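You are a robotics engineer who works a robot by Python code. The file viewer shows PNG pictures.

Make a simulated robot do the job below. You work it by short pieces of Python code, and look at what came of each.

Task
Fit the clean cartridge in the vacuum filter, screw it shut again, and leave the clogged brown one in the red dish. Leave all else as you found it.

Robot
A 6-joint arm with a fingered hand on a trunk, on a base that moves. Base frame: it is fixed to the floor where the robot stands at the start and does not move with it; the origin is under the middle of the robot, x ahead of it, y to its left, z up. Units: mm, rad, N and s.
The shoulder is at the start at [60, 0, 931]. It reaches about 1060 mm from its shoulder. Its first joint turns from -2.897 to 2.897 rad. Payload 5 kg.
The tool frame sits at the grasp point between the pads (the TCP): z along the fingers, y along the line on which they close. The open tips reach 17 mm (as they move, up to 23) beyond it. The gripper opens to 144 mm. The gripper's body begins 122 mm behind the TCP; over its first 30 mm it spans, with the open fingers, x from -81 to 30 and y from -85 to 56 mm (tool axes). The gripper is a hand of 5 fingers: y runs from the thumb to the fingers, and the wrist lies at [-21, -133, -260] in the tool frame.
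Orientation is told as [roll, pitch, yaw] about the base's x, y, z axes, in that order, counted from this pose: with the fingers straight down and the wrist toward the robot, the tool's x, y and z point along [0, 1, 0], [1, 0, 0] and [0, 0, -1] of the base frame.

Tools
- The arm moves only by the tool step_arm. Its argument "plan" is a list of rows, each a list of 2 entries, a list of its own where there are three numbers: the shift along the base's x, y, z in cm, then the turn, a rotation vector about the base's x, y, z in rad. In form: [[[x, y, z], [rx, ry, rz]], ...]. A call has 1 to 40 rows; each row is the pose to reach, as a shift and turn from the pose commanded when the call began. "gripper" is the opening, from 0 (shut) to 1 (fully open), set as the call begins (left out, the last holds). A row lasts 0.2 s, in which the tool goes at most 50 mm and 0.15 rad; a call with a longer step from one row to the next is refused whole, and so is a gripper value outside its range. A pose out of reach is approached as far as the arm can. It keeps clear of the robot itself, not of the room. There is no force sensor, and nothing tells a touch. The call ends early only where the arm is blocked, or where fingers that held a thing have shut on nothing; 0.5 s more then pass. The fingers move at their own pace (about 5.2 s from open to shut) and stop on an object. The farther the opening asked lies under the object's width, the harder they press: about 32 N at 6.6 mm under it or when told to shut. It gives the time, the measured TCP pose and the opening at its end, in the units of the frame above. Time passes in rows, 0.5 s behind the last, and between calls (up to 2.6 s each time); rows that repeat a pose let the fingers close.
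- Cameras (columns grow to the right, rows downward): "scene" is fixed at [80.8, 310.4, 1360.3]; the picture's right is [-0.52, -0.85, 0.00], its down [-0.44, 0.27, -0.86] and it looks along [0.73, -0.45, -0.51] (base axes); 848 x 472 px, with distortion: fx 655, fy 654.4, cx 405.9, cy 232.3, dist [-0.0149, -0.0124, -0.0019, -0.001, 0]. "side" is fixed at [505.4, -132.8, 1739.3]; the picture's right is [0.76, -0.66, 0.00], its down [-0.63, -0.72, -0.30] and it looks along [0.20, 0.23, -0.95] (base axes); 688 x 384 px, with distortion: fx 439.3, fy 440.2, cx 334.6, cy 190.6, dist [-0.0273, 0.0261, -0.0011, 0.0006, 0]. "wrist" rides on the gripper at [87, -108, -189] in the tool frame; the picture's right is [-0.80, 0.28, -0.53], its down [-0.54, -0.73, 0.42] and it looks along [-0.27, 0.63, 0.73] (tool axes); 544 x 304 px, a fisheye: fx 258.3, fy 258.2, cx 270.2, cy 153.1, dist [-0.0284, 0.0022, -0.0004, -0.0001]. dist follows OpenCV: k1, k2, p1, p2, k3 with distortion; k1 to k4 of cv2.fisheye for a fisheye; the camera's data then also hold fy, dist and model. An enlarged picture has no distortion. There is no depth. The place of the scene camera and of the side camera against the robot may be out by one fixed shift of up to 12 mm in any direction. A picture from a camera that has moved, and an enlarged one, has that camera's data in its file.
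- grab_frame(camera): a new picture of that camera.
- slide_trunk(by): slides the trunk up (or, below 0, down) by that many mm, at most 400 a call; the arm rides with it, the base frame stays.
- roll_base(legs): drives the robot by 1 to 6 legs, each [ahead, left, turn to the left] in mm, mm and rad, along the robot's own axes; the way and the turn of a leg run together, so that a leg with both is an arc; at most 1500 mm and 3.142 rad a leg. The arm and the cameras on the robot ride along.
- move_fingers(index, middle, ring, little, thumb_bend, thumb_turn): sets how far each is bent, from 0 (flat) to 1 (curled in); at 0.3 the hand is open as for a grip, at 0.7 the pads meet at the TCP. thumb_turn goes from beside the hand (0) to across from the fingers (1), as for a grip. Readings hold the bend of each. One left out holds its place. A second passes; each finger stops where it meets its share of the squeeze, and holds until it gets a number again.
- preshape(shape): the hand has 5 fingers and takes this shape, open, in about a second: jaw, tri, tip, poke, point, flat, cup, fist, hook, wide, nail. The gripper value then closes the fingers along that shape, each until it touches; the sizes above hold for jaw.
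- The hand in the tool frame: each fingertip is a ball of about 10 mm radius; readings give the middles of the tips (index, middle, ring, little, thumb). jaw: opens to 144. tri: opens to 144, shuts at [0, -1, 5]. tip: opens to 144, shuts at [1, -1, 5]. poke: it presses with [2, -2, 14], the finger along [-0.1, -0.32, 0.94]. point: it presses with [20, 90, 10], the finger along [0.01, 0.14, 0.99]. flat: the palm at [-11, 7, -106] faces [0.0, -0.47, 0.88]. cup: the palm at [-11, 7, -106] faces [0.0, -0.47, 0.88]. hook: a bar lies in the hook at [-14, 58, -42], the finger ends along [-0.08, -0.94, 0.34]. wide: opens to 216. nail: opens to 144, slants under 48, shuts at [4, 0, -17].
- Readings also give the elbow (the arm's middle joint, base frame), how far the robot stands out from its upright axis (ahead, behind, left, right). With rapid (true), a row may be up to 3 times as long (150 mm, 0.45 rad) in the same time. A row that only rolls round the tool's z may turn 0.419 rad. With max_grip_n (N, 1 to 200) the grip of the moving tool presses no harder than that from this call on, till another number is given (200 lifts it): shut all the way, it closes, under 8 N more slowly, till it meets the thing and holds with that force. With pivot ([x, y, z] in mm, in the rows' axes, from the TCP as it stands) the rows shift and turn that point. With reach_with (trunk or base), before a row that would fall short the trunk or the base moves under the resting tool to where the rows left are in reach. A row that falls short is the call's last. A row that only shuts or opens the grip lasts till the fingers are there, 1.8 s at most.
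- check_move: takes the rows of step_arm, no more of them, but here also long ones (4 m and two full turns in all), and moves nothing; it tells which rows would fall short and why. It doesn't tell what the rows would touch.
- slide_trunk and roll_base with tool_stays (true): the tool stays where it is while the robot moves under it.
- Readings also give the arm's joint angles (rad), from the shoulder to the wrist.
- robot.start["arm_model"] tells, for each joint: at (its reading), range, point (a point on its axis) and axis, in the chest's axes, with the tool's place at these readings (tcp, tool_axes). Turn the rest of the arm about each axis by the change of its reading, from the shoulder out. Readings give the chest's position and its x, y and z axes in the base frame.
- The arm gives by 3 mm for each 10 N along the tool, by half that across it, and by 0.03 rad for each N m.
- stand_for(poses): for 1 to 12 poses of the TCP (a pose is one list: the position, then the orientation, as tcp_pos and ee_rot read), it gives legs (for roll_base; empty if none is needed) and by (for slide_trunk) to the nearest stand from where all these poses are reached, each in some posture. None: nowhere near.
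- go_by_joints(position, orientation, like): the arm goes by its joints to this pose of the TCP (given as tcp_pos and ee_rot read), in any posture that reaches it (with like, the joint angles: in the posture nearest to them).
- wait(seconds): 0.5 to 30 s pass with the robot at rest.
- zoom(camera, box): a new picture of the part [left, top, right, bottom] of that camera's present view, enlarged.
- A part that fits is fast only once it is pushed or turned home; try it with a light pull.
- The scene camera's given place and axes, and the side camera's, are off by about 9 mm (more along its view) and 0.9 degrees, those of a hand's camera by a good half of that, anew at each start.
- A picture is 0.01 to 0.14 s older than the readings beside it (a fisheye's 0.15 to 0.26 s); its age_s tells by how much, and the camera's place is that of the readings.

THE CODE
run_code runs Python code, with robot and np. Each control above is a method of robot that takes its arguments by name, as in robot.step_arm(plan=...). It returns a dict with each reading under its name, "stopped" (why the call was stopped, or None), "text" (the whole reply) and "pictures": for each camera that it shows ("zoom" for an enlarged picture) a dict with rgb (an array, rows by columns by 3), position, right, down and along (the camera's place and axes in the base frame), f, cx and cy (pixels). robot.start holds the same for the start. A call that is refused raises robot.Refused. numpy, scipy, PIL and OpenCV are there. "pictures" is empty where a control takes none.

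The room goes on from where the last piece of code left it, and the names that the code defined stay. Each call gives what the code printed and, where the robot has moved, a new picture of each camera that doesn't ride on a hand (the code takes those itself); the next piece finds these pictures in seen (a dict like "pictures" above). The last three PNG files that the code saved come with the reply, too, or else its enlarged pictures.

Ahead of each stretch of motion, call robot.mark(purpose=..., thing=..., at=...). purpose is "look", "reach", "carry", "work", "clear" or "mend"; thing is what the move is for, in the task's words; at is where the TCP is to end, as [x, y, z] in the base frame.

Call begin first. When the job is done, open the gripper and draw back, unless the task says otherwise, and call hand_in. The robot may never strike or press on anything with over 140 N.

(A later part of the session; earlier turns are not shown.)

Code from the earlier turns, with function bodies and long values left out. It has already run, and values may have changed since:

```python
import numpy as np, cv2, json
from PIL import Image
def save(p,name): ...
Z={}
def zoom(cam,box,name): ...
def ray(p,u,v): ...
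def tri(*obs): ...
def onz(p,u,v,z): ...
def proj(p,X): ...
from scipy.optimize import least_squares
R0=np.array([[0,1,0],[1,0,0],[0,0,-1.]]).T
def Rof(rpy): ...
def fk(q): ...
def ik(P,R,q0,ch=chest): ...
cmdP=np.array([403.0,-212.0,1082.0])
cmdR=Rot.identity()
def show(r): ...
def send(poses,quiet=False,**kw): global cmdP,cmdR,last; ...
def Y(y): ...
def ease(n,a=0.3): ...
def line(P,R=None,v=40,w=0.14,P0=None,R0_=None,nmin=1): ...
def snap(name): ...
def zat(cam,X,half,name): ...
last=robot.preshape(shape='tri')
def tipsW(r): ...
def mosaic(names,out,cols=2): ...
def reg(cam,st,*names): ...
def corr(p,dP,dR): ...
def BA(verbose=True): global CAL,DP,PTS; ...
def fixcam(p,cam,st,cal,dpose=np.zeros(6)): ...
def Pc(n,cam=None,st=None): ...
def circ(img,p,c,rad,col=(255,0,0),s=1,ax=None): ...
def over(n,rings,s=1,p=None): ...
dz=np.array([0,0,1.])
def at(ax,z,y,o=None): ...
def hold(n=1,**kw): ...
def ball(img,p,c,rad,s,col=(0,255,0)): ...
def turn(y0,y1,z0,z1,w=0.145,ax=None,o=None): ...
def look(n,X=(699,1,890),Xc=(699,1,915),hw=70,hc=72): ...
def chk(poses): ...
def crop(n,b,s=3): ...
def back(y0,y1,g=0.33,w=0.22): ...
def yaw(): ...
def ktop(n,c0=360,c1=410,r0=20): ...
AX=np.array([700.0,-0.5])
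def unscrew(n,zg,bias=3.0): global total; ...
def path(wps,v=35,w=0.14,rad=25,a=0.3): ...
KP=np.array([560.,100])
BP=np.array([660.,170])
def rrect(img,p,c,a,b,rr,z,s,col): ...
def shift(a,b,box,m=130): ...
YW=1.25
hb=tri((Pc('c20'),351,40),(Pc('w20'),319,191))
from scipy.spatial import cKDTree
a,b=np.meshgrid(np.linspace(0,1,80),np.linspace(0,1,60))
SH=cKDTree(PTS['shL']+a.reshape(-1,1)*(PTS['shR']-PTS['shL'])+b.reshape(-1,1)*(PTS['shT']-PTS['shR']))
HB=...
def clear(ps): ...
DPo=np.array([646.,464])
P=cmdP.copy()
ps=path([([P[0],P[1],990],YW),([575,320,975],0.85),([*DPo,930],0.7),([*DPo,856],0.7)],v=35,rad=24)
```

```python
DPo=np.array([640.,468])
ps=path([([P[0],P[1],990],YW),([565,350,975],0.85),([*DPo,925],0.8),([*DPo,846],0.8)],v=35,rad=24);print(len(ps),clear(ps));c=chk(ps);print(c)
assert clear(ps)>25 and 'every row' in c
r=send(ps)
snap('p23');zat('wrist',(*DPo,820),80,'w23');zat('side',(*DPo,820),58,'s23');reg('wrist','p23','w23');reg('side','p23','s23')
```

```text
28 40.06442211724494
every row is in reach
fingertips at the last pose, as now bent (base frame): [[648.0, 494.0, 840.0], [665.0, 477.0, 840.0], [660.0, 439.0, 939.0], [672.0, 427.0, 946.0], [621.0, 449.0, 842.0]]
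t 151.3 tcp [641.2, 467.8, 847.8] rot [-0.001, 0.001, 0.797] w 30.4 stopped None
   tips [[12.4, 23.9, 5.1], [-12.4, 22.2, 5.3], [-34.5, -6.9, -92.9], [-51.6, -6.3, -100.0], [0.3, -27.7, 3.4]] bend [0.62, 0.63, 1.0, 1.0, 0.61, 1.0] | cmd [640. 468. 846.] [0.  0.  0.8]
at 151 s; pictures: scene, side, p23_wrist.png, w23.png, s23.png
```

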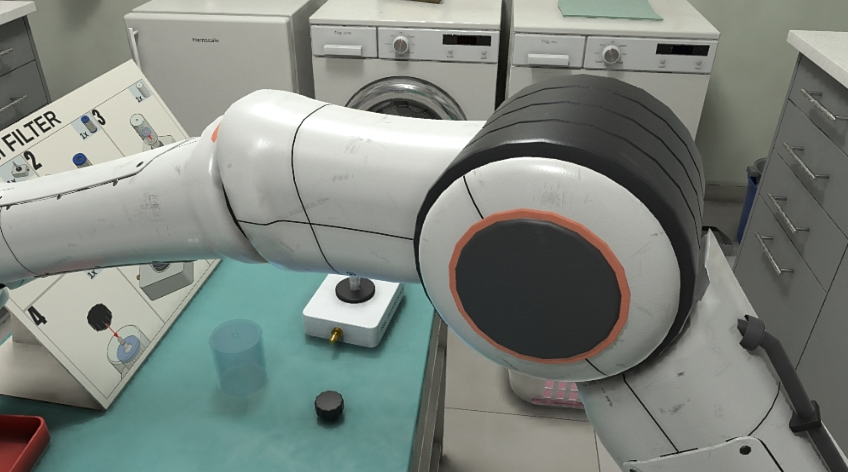

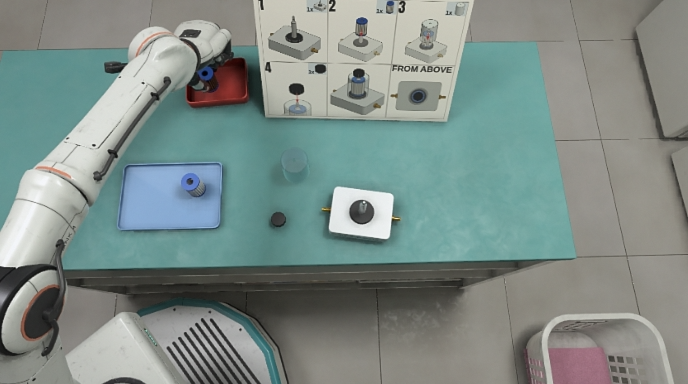

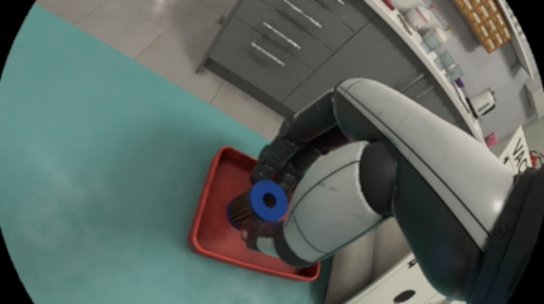

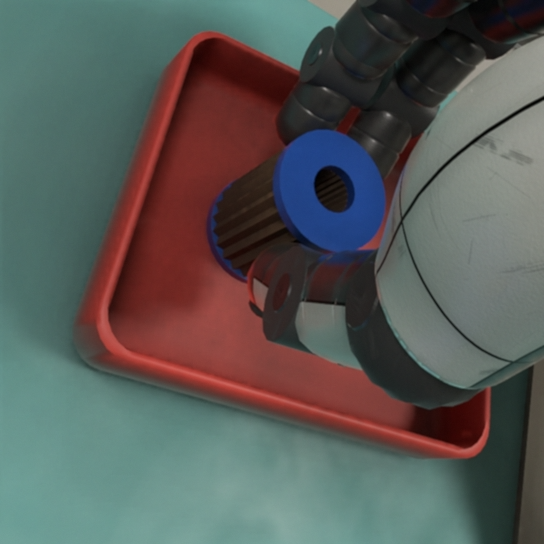

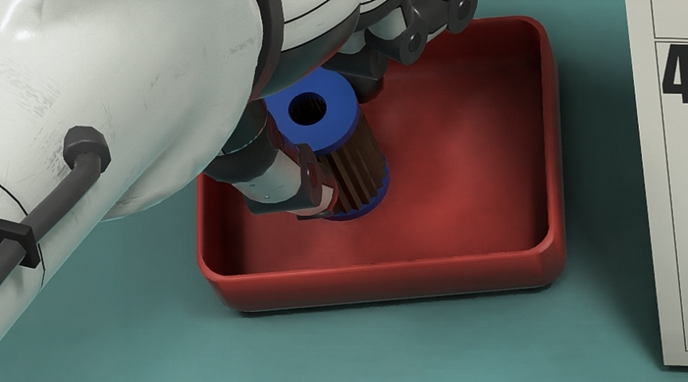

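```python
zoom('side',[305,175,420,245],'s23f');reg('side','p23','s23f')
zat('side',(610,135,830),75,'s23k');reg('side','p23','s23k')
CP=tri((Pc('s_c'),329,158),(Pc('w5_c'),316,169),(Pc('w15_c'),332,188),(Pc('w0_c'),145,457.5));print(CP);CP=CP[0]
robot.mark(purpose='clear',thing='clogged brown cartridge',at=[640,468,905])
r=send([(cmdP.copy(),cmdR)],gripper=0.38)
robot.mark(purpose='reach',thing='clean cartridge',at=[CP[0],CP[1],845])
ps=path([([*DPo,915],0.8),(at(CP,915,1.0),1.0),(at(CP,845,1.0),1.0)],v=33,rad=28);c=chk(ps);print(c,clear(ps));assert 'every row' in c
r=send(ps,gripper=0.42)
snap('p24');zat('wrist',CP-20*dz,70,'w24');zat('side',(*DPo,820),58,'s24');reg('wrist','p24','w24');reg('side','p24','s24')
zat('scene',(699,1,915),72,'k24');reg('scene','p24','k24')
```

```text
s23f {'position': array([ 505.4, -132.8, 1739.3]), 'right': array([ 0.755, -0.655,  0.   ]), 'down': array([-0.626, -0.721, -0.298]), 'along': array([ 0.196,  0.225, -0.955]), 'f': 2399.6, 'cx': 191.3, 'cy': 85.1, 'age_s': 0.094}
(array([465.9, 279.7, 855.2]), [0.1, 0.3, 0.9, 0.8])
t 153.0 tcp [640.8, 468.5, 845.6] rot [-0.001, 0.003, 0.797] w 54.5 stopped None
   tips [[12.1, 36.7, 6.2], [-12.6, 37.6, 5.8], [-34.8, -9.9, -80.5], [-51.8, -12.7, -88.6], [0.0, -39.3, 4.3]] bend [0.55, 0.55, 0.96, 0.96, 0.55, 1.0] | cmd [640. 468. 846.] [0.  0.  0.8]
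every row is in reach
fingertips at the last pose, as now bent (base frame): [[474.0, 317.0, 839.0], [497.0, 304.0, 839.0], [489.0, 252.0, 926.0], [503.0, 241.0, 933.0], [444.0, 246.0, 841.0]] 47.725889964102244
t 156.7 tcp [466.1, 280.8, 845.7] rot [0.001, -0.002, 1.0] w 58.7 stopped None
   tips [[12.4, 39.1, 5.9], [-11.8, 40.6, 5.6], [-34.7, -10.1, -78.6], [-51.8, -12.7, -88.6], [-1.0, -41.2, 3.8]] bend [0.53, 0.53, 0.95, 0.96, 0.54, 1.0] | cmd [465.3 278.7 845. ] [0. 0. 1.]
at 157 s; pictures: scene, side, w24.png, s24.png, k24.png
```

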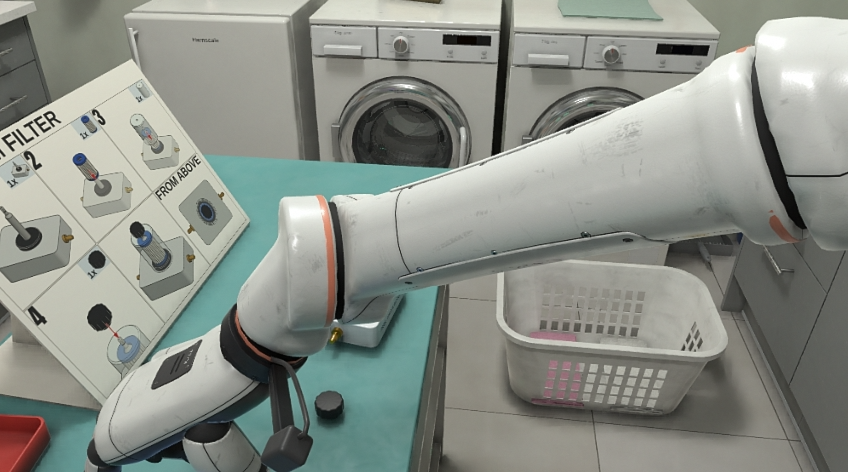

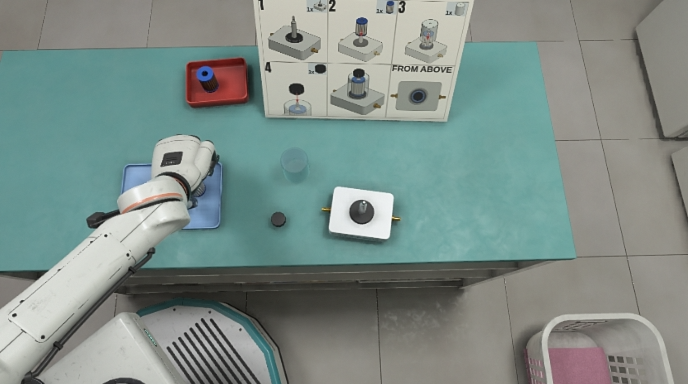

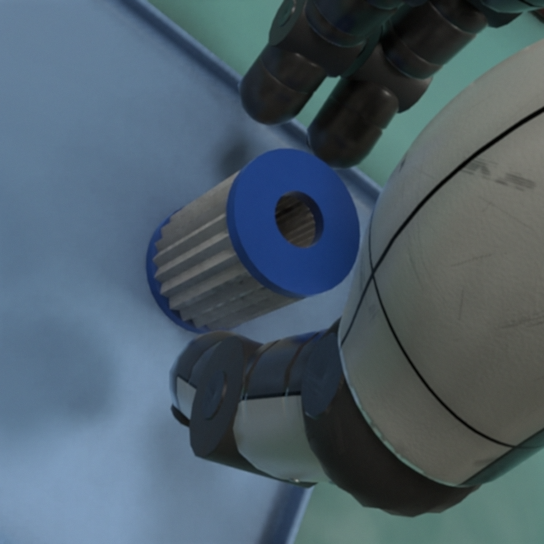

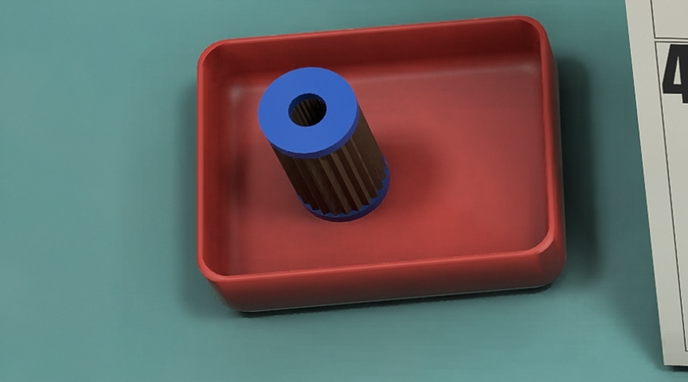

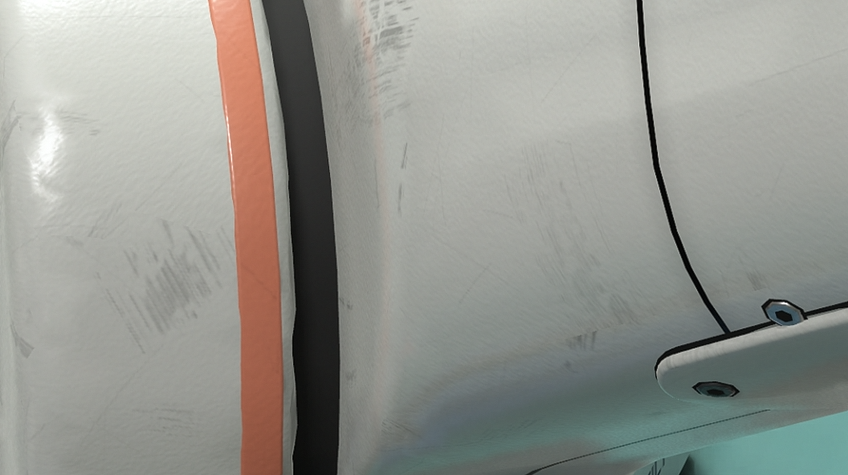

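```python
def intool(X,s=None):
    s=last if s is None else s; return Rof(s['ee_rot']).T@(np.array(X)-s['tcp_pos'])
X=onz(Pc('w24'),299,219,CP[2]);print(X,intool(X));assert np.linalg.norm(intool(X)[:2])<3.5
r=hold(1,gripper=0.0,max_grip_n=10)
assert 27<r['gripper_width']<38
robot.mark(purpose='carry',thing='clean cartridge',at=[699.6,-1.6,886])
P=cmdP.copy()
ps=path([([P[0],P[1],940],1.0),([570,150,980],1.15),(at(AX,980,YW),YW),(at(AX,964,YW),YW)],v=35,rad=30)
r=send(ps)
look('25',X=(699,0,925),Xc=(699,0,935))
zat('scene',(699,1,915),72,'k25');reg('scene','p25','k25')
```

```text
[467.  279.6 855.2] [-1.396 -0.504 -9.502]
t 158.6 tcp [465.9, 280.8, 846.1] rot [0.001, -0.004, 1.0] w 30.5 stopped None
   tips [[13.5, 21.4, 5.1], [-11.8, 24.1, 4.8], [-34.8, -9.8, -86.5], [-50.8, -10.1, -94.5], [0.9, -26.2, 4.4]] bend [0.63, 0.62, 0.98, 1.0, 0.61, 1.0] | cmd [465.3 278.7 845. ] [0. 0. 1.]
t 162.9 tcp [699.5, -2.1, 964.1] rot [0.004, -0.003, 1.249] w 30.4 stopped None
   tips [[13.5, 21.4, 5.1], [-11.8, 24.5, 6.0], [-35.7, -6.7, -91.7], [-51.8, -7.5, -100.0], [0.9, -26.2, 4.4]] bend [0.63, 0.62, 1.0, 1.0, 0.61, 1.0] | cmd [699.6  -1.6 964. ] [0.   0.   1.25]
at 163 s; pictures: scene, side, w25.png, c25.png, k25.png
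```

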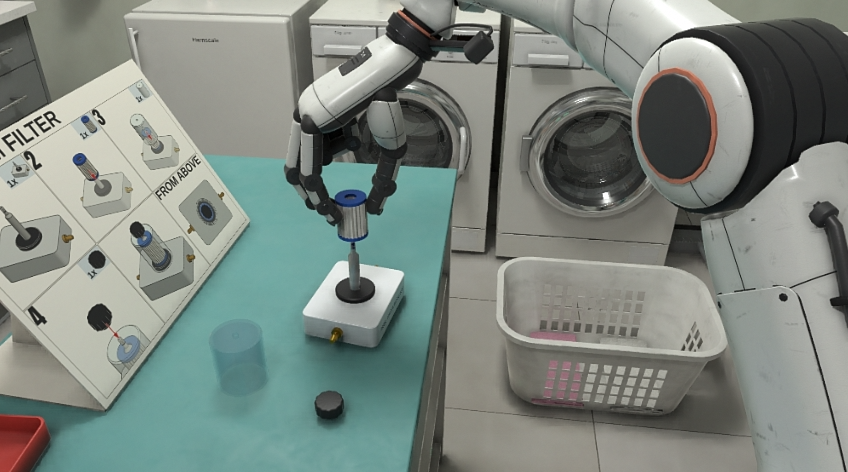

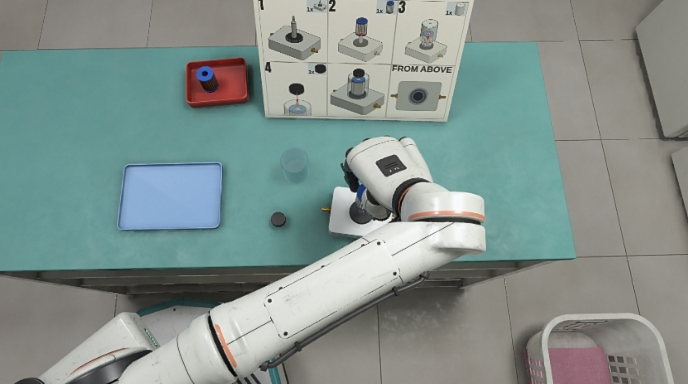

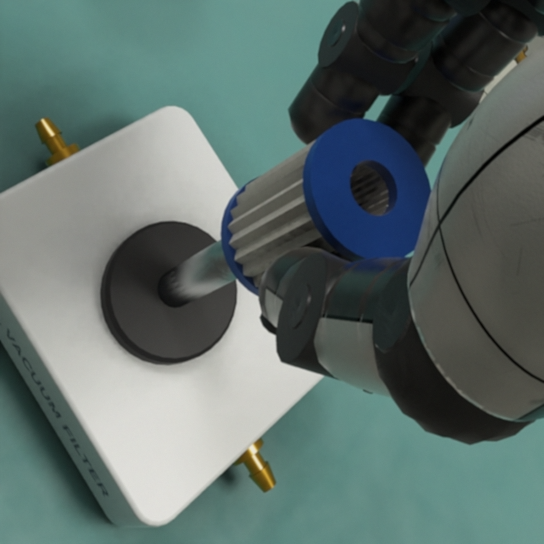

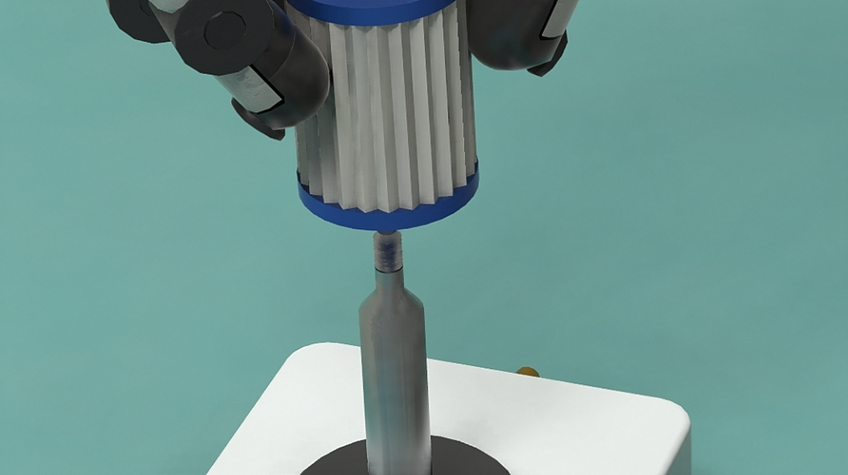

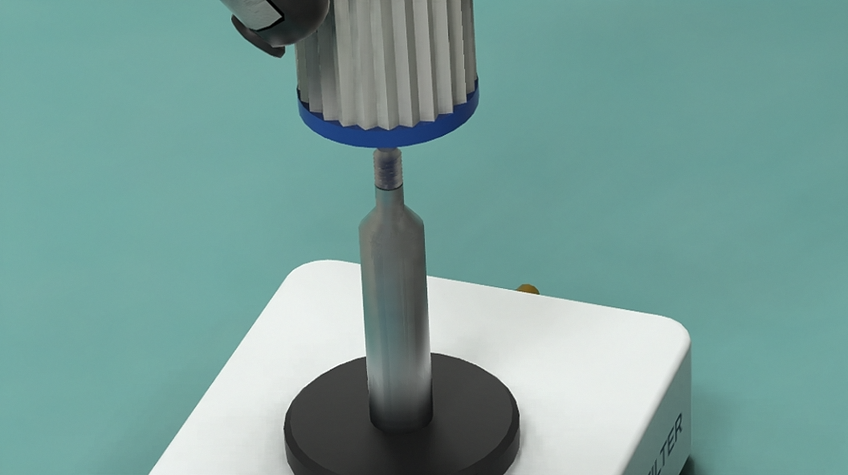

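```python
zat('scene',(699,0,950),72,'t25');reg('scene','p25','t25')
def bluepts(n,box=None):
    im=Z[n]['rgb'].astype(np.float32);im=cv2.resize(im,None,fx=3,fy=3,interpolation=cv2.INTER_CUBIC)
    m=((im[...,2]>im[...,1]*1.35+4)&(im[...,2]>im[...,0]*1.8)).astype(np.uint8)
    m=cv2.morphologyEx(m,cv2.MORPH_OPEN,np.ones((5,5),np.uint8))
    cs,_=cv2.findContours(m,cv2.RETR_LIST,cv2.CHAIN_APPROX_NONE)
    return (np.vstack([c[::6,0] for c in cs if len(c)>100])+0.5)/3-0.5
def ringpx(p,c,rad,ax,n=360):
    a=np.linspace(0,2*np.pi,n,endpoint=False);ax=np.array(ax,float)/np.linalg.norm(ax);u=np.cross([0,1,0],ax);u/=np.linalg.norm(u);v=np.cross(ax,u)
    D=np.array(c)+rad*(np.cos(a)[:,None]*u+np.sin(a)[:,None]*v)-p['position'];z=D@p['along']
    return np.c_[p['cx']+p['f']*(D@p['right'])/z,p['cy']+p['f']*(D@p['down'])/z]
def fitcart(views,x0,H=52.,R=19.,free=False):
    pts=[bluepts(n) for n,_ in views]
    def f(x):
        h,r=(x[5],x[6]) if free else (H,R)
        ax=np.array([x[3]/50,x[4]/50,1]);ax/=np.linalg.norm(ax);out=[]
        for (n,p),q in zip(views,pts):
            M=np.vstack([ringpx(p,x[:3],r,ax,1000),ringpx(p,x[:3]-4*ax,r,ax,1000),ringpx(p,x[:3]-h*ax,r,ax,1000)])
            out.append(cKDTree(M).query(q)[0])
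        return np.concatenate(out)
    x=np.r_[x0,0,0,H,R] if free else np.r_[x0,0,0]
    for fs in(6,3,1.2): x=least_squares(f,x,loss='cauchy',f_scale=fs,diff_step=None).x
    ax=np.array([x[3]/50,x[4]/50,1]);ax/=np.linalg.norm(ax)
    print('top',x[:3].round(2),'bottom',(x[:3]-(x[5] if free else H)*ax).round(2),'axis',ax,x[5:]);return x[:3],ax
top0,ax0=fitcart([(n,Pc(n)) for n in('c21','w21')],[700,-0.5,895.5],free=True)
top,ax=fitcart([(n,Pc(n)) for n in('t25','w25')],[700,-0.5,973],free=True)
A3=np.array([699.8,-0.6,0])
rings=[(top,19,ax),(top-52*ax,19,ax),(A3+843.5*dz,25),(A3+843.5*dz,6.7),(A3+913*dz,2.2)]
Image.fromarray(over('w25',rings,2)).save('a.png');Image.fromarray(over('t25',rings,2)).save('b.png')
Image.fromarray(over('w21',[(top0,19,ax0),(top0-52*ax0,19,ax0)]+rings[2:],2)).save('c.png')
```

```text
top [700.05  -0.5  895.54] bottom [700.37  -0.31 843.15] axis [-0.006 -0.004  1.   ] [52.39  18.926]
top [701.69  -2.52 975.37] bottom [697.7   -0.94 930.08] axis [ 0.088 -0.035  0.996] [45.484 19.509]
at 163 s; pictures: a.png, b.png, c.png
```

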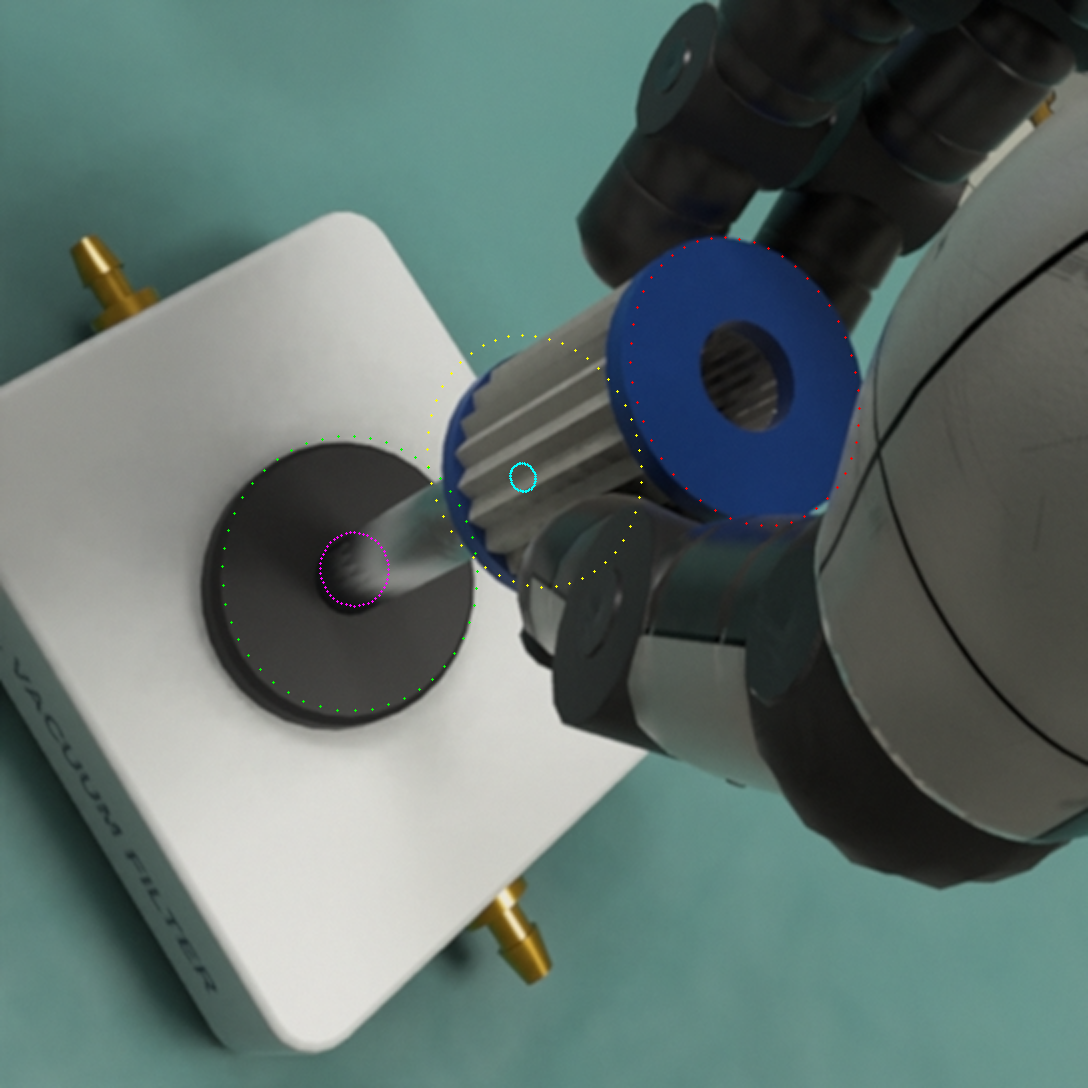

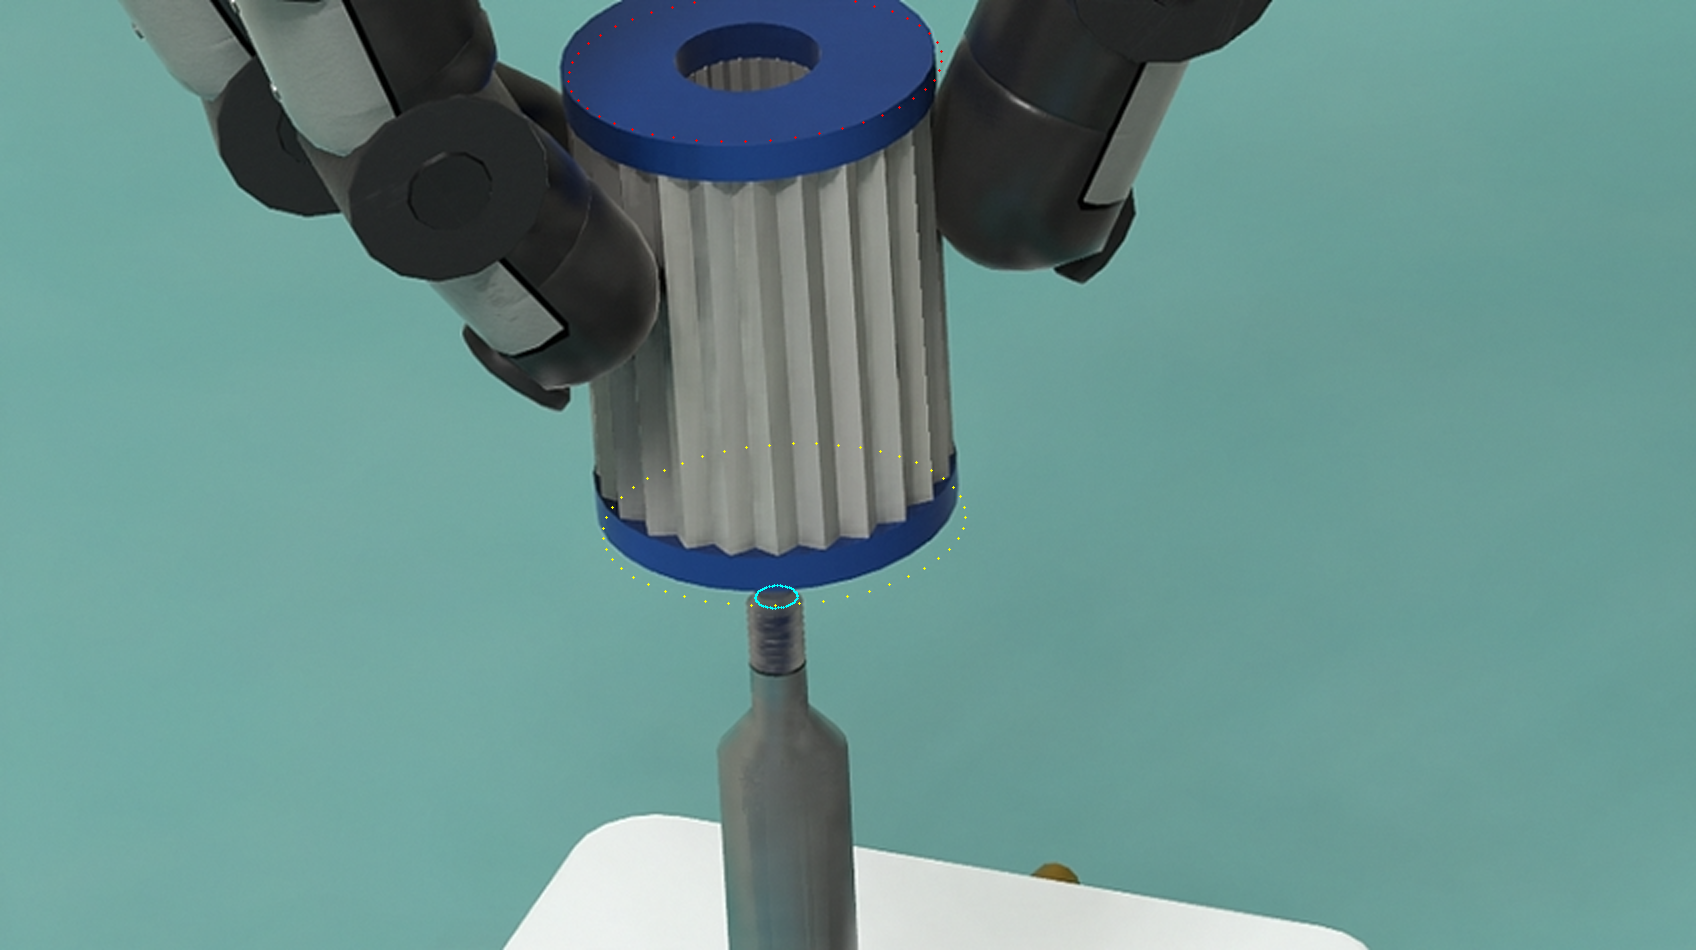

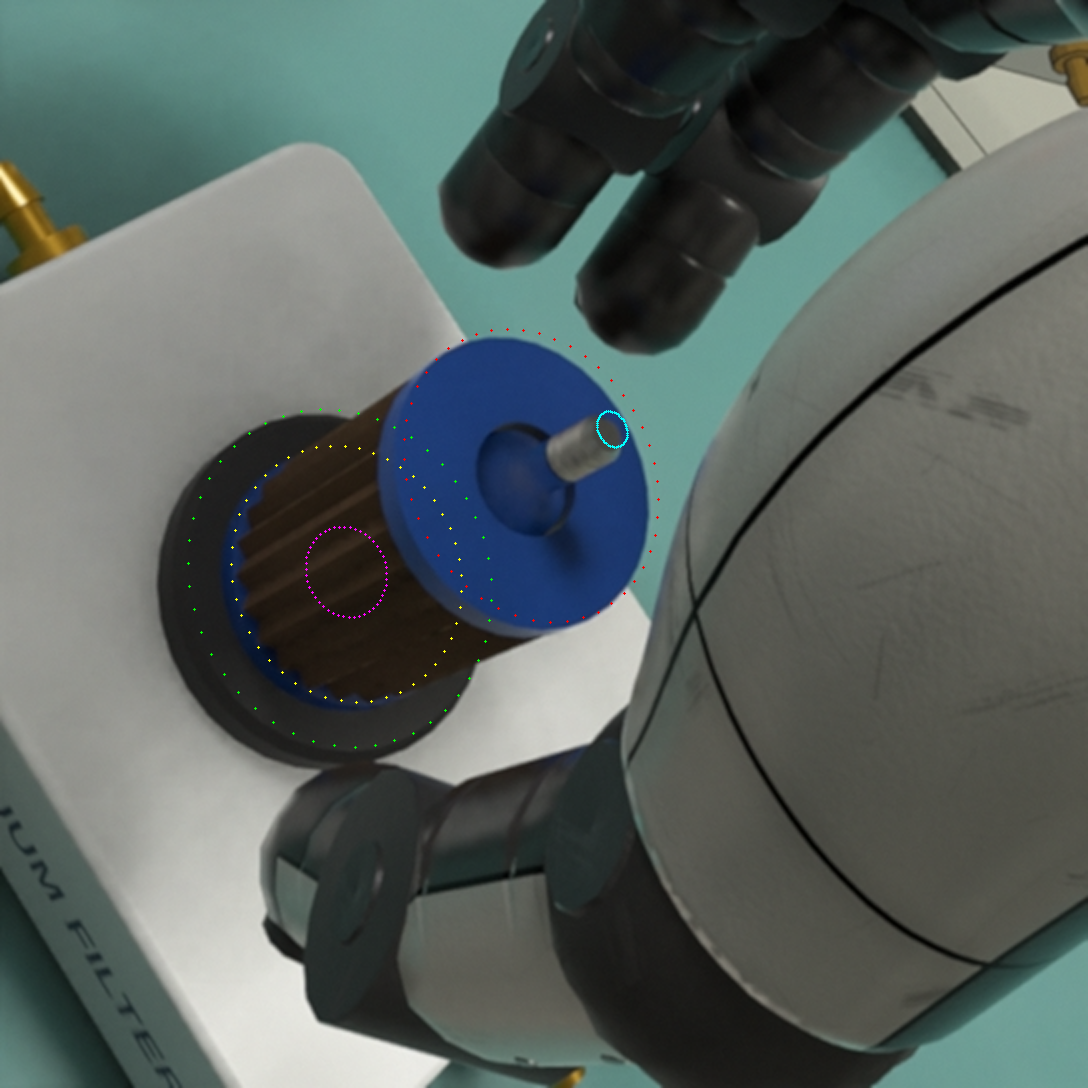

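```python
def shifted(p,du,dv):
    q=dict(p);q['cx']=p['cx']+du;q['cy']=p['cy']+dv;return q
def fitrings(items,x0,s=2):
    """items: (camera, depth below top, radius, points in s-times pixels)"""
    def f(x):
        ax=np.array([x[3]/50,x[4]/50,1]);ax/=np.linalg.norm(ax);out=[]
        for p,h,r,q in items:
            q=(np.array(q,float)+0.5)/s-0.5
            if r==0: out+=list(2*(proj(p,x[:3]-h*ax)-q[0]));continue
            M=ringpx(p,x[:3]-h*ax,r,ax,2000);d,i=cKDTree(M).query(q);c=M.mean(0)
            out+=list(d*np.sign(np.linalg.norm(q-c,axis=1)-np.linalg.norm(M[i]-c,axis=1)))
        return np.array(out)
    so=least_squares(f,np.r_[x0,0,0]);x=so.x;ax=np.array([x[3]/50,x[4]/50,1]);ax/=np.linalg.norm(ax)
    print('top',x[:3].round(2),'axis',ax,'res',so.fun.round(1));return x[:3],ax
pw=shifted(Pc('w25'),-1.5,2.5);pc=Pc('t25')
top,ax=fitrings([(pc,0,0,[(749,57)]),(pw,0,0,[(747,376)]),(pc,52.3,19,[(599,520),(640,563),(700,584),(770,590),(850,580),(920,548),(957,495)]),(pw,52.3,19,[(443,470),(450,425),(465,395),(447,510),(470,555),(500,582)])],[700,-0.5,974])
print('bottom',top-52.3*ax)
rings=[(top,19,ax),(top-52.3*ax,19,ax)]+rings[2:]
Image.fromarray(over('w25',rings,2,pw)).save('a.png');Image.fromarray(over('t25',rings,2)).save('b.png')
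```

```text
top [701.29  -1.95 976.69] axis [0.01  0.005 1.   ] res [ 2.2  0.7  2.9 -1.9  0.9 -0.6 -1.  -1.1 -0.6 -1.1 -1.7  0.5  0.1  0.   1.9  1.9  0.8]
bottom [700.775  -2.206 924.395]
at 163 s; pictures: a.png, b.png
```

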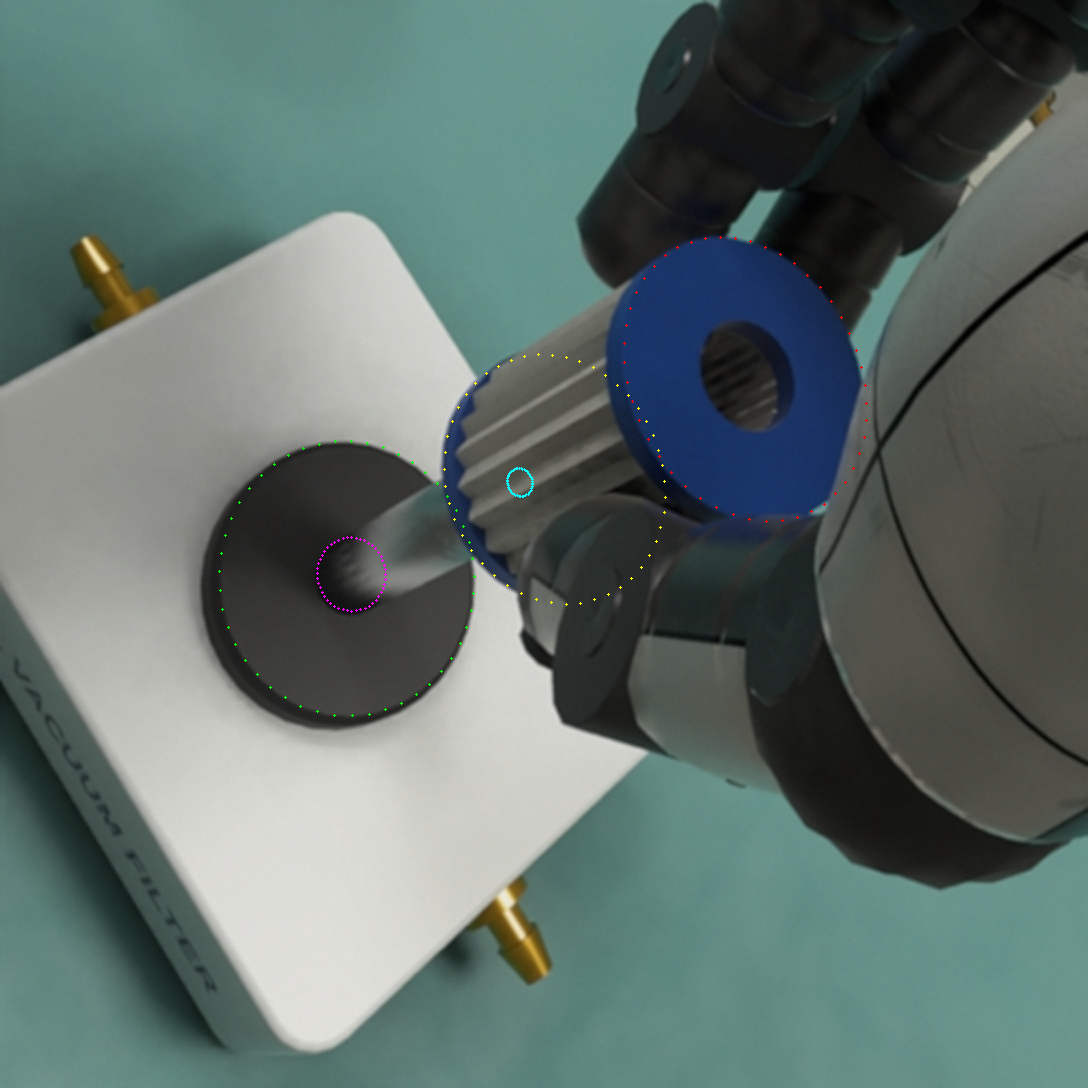

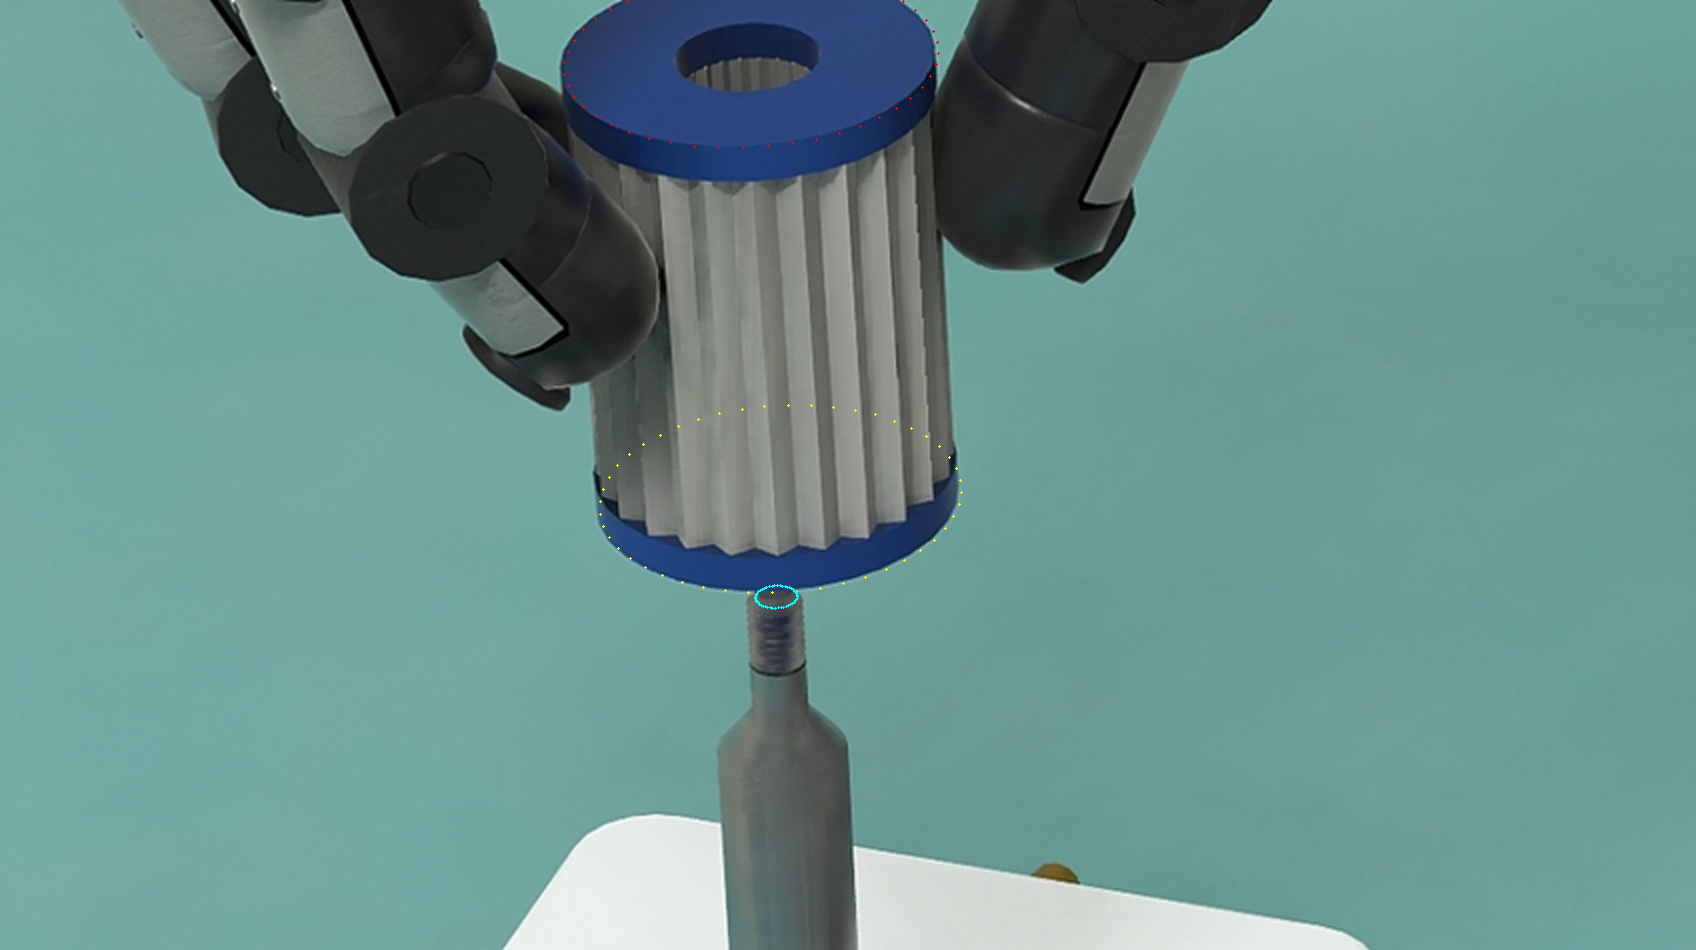

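```python
P=cmdP+[-0.9,1.0,0]
r=send(path([([P[0],P[1],955],YW),([P[0],P[1],883.0],YW)],v=10,rad=3,a=0.2))
look('26');print(shift('c21','c26',(320,180,465,280)),shift('c21','c26',(600,290,720,380)))
```

```text
t 165.4 tcp [698.9, -1.0, 884.9] rot [-0.004, 0.0, 1.25] w 27.1 stopped None
   tips [[13.1, 21.9, 5.7], [-11.8, 24.5, 6.0], [-36.2, -5.8, -92.4], [-51.8, -7.5, -100.0], [-0.6, -28.0, 3.4]] bend [0.63, 0.62, 1.0, 1.0, 0.61, 1.0] | cmd [698.7  -0.6 883. ] [0.   0.   1.25]
(array([-0.438, -1.467], dtype=float32), 0.74) (array([0.485, 0.063], dtype=float32), 0.98)
at 165 s; pictures: scene, side, p26_wrist.png, w26.png, c26.png
```

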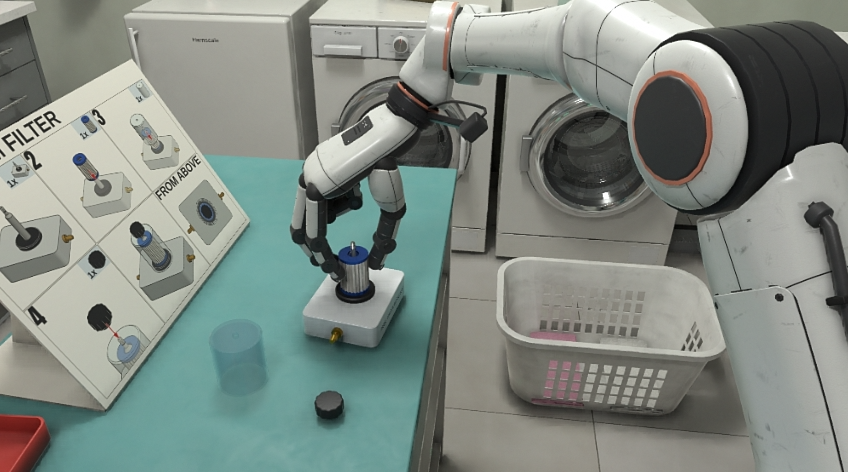

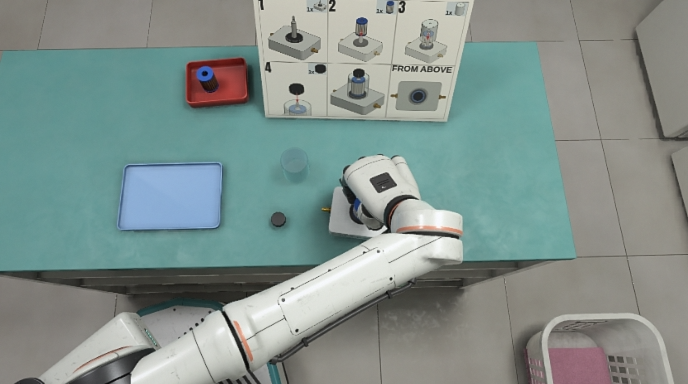

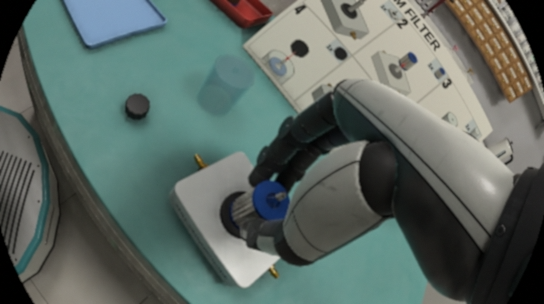

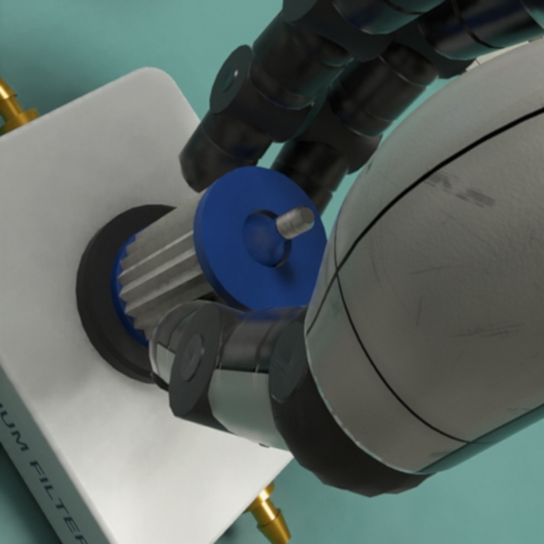

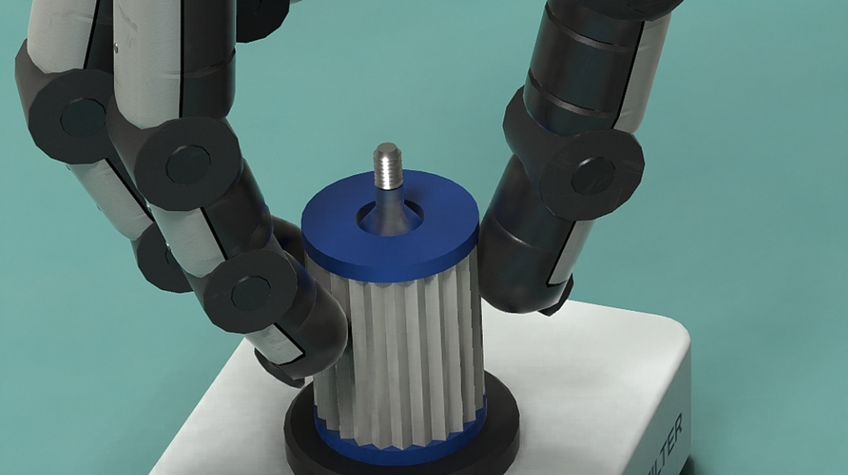

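```python
B=onz(Pc('k21'),364,75,867.6);print(B)
zat('wrist',(*KP,812),25,'w26k');reg('wrist','p26','w26k')
robot.mark(purpose='clear',thing='clean cartridge',at=[699,-1,950])
r=send([(cmdP.copy(),cmdR)],gripper=0.36)
robot.mark(purpose='reach',thing='clear bowl of the vacuum filter',at=[B[0],B[1],853])
P=cmdP.copy();o0=[0,0.3,0]
r=send(path([([P[0],P[1],955],YW),(at(B,945,YW,o0),YW),(at(B,852,YW,o0),YW)],rad=24),gripper=0.56)
look('27',X=(*BP,840),Xc=(*BP,850))
zat('scene',(699,1,915),72,'k27');reg('scene','p27','k27');print(shift('k20','k27',(320,180,465,270)))
```

```text
[661.8 170.4 867.6]
t 167.1 tcp [698.0, -1.5, 882.8] rot [-0.004, 0.0, 1.25] w 49.4 stopped None
   tips [[12.3, 36.0, 6.7], [-12.3, 35.9, 6.1], [-35.0, -9.9, -79.2], [-50.7, -11.6, -89.9], [-0.6, -36.4, 5.9]] bend [0.55, 0.55, 0.95, 0.97, 0.56, 1.0] | cmd [698.7  -0.6 883. ] [0.   0.   1.25]
t 170.3 tcp [661.8, 171.3, 853.2] rot [-0.004, 0.0, 1.248] w 77.6 stopped None
   tips [[11.6, 49.7, 5.7], [-12.6, 50.5, 6.2], [-36.1, -10.3, -77.8], [-51.4, -10.9, -87.8], [-0.2, -51.6, 4.8]] bend [0.48, 0.47, 0.95, 0.96, 0.48, 1.0] | cmd [661.7 170.1 852. ] [0.   0.   1.25]
(array([-0.009, -1.605], dtype=float32), 0.94)
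at 170 s; pictures: scene, side, w27.png, c27.png, k27.png
```

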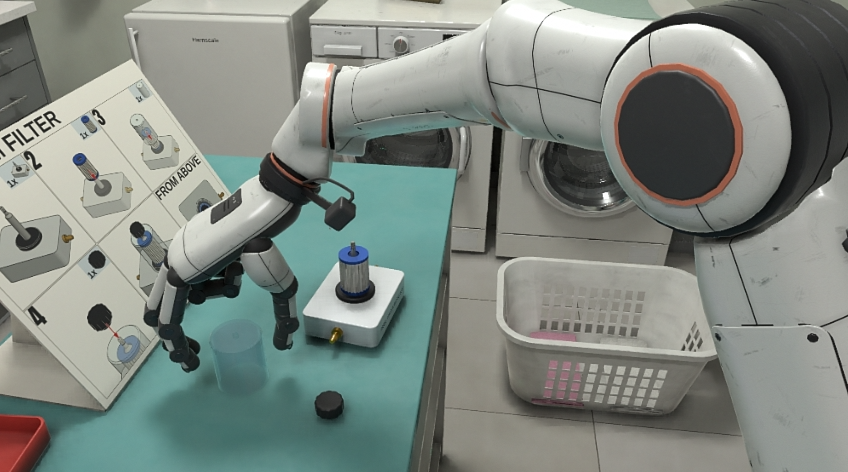

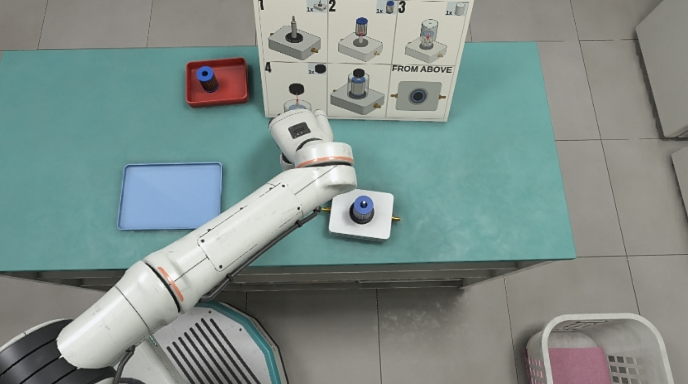

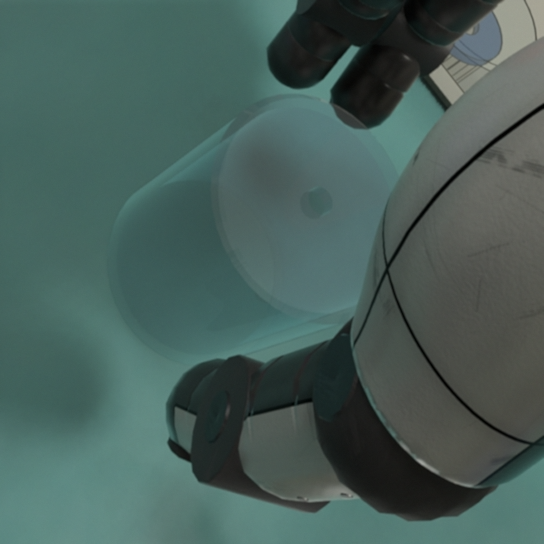

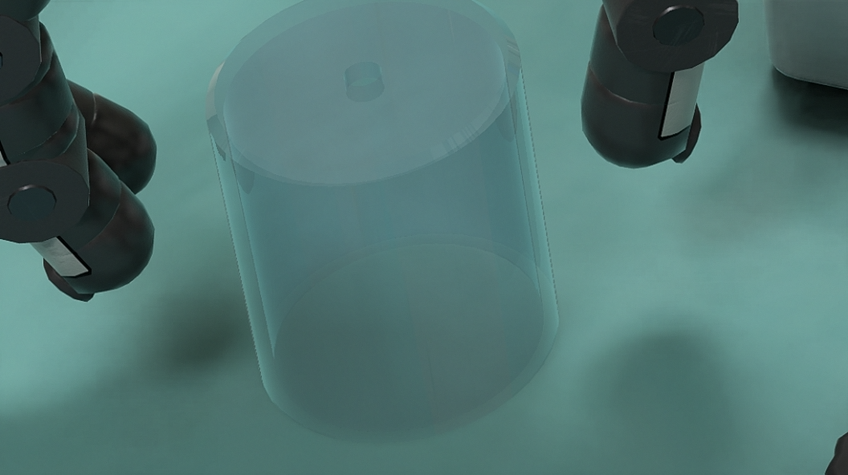

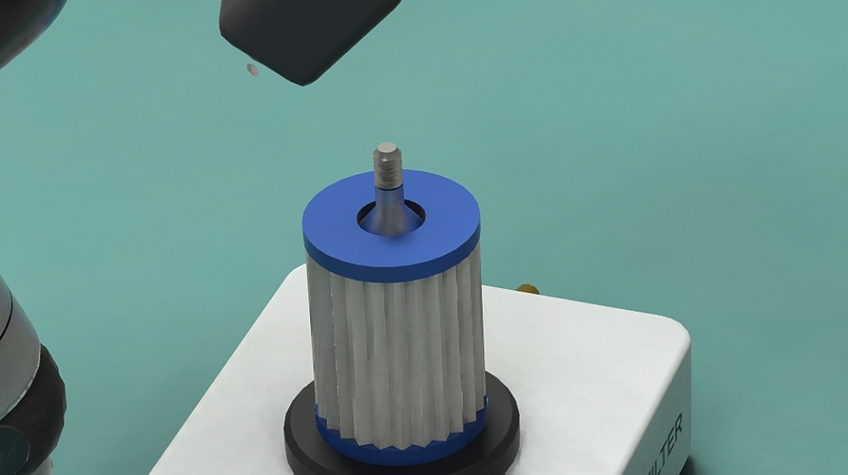

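```python
zoom('side',[305,175,420,245],'s27');reg('side','p27','s27')
mosaic([crop(n,(280,90,420,230),5) for n in('s15','s27')],'m1.png',2)
mosaic([crop(n,(270,130,530,475),3) for n in('k20','k27')],'m2.png',2)
```

```text
s27 {'position': array([ 505.4, -132.8, 1739.3]), 'right': array([ 0.755, -0.655,  0.   ]), 'down': array([-0.626, -0.721, -0.298]), 'along': array([ 0.196,  0.225, -0.955]), 'f': 2399.6, 'cx': 191.3, 'cy': 85.1, 'age_s': 0.057}
at 170 s; pictures: s27.png, m1.png, m2.png
```

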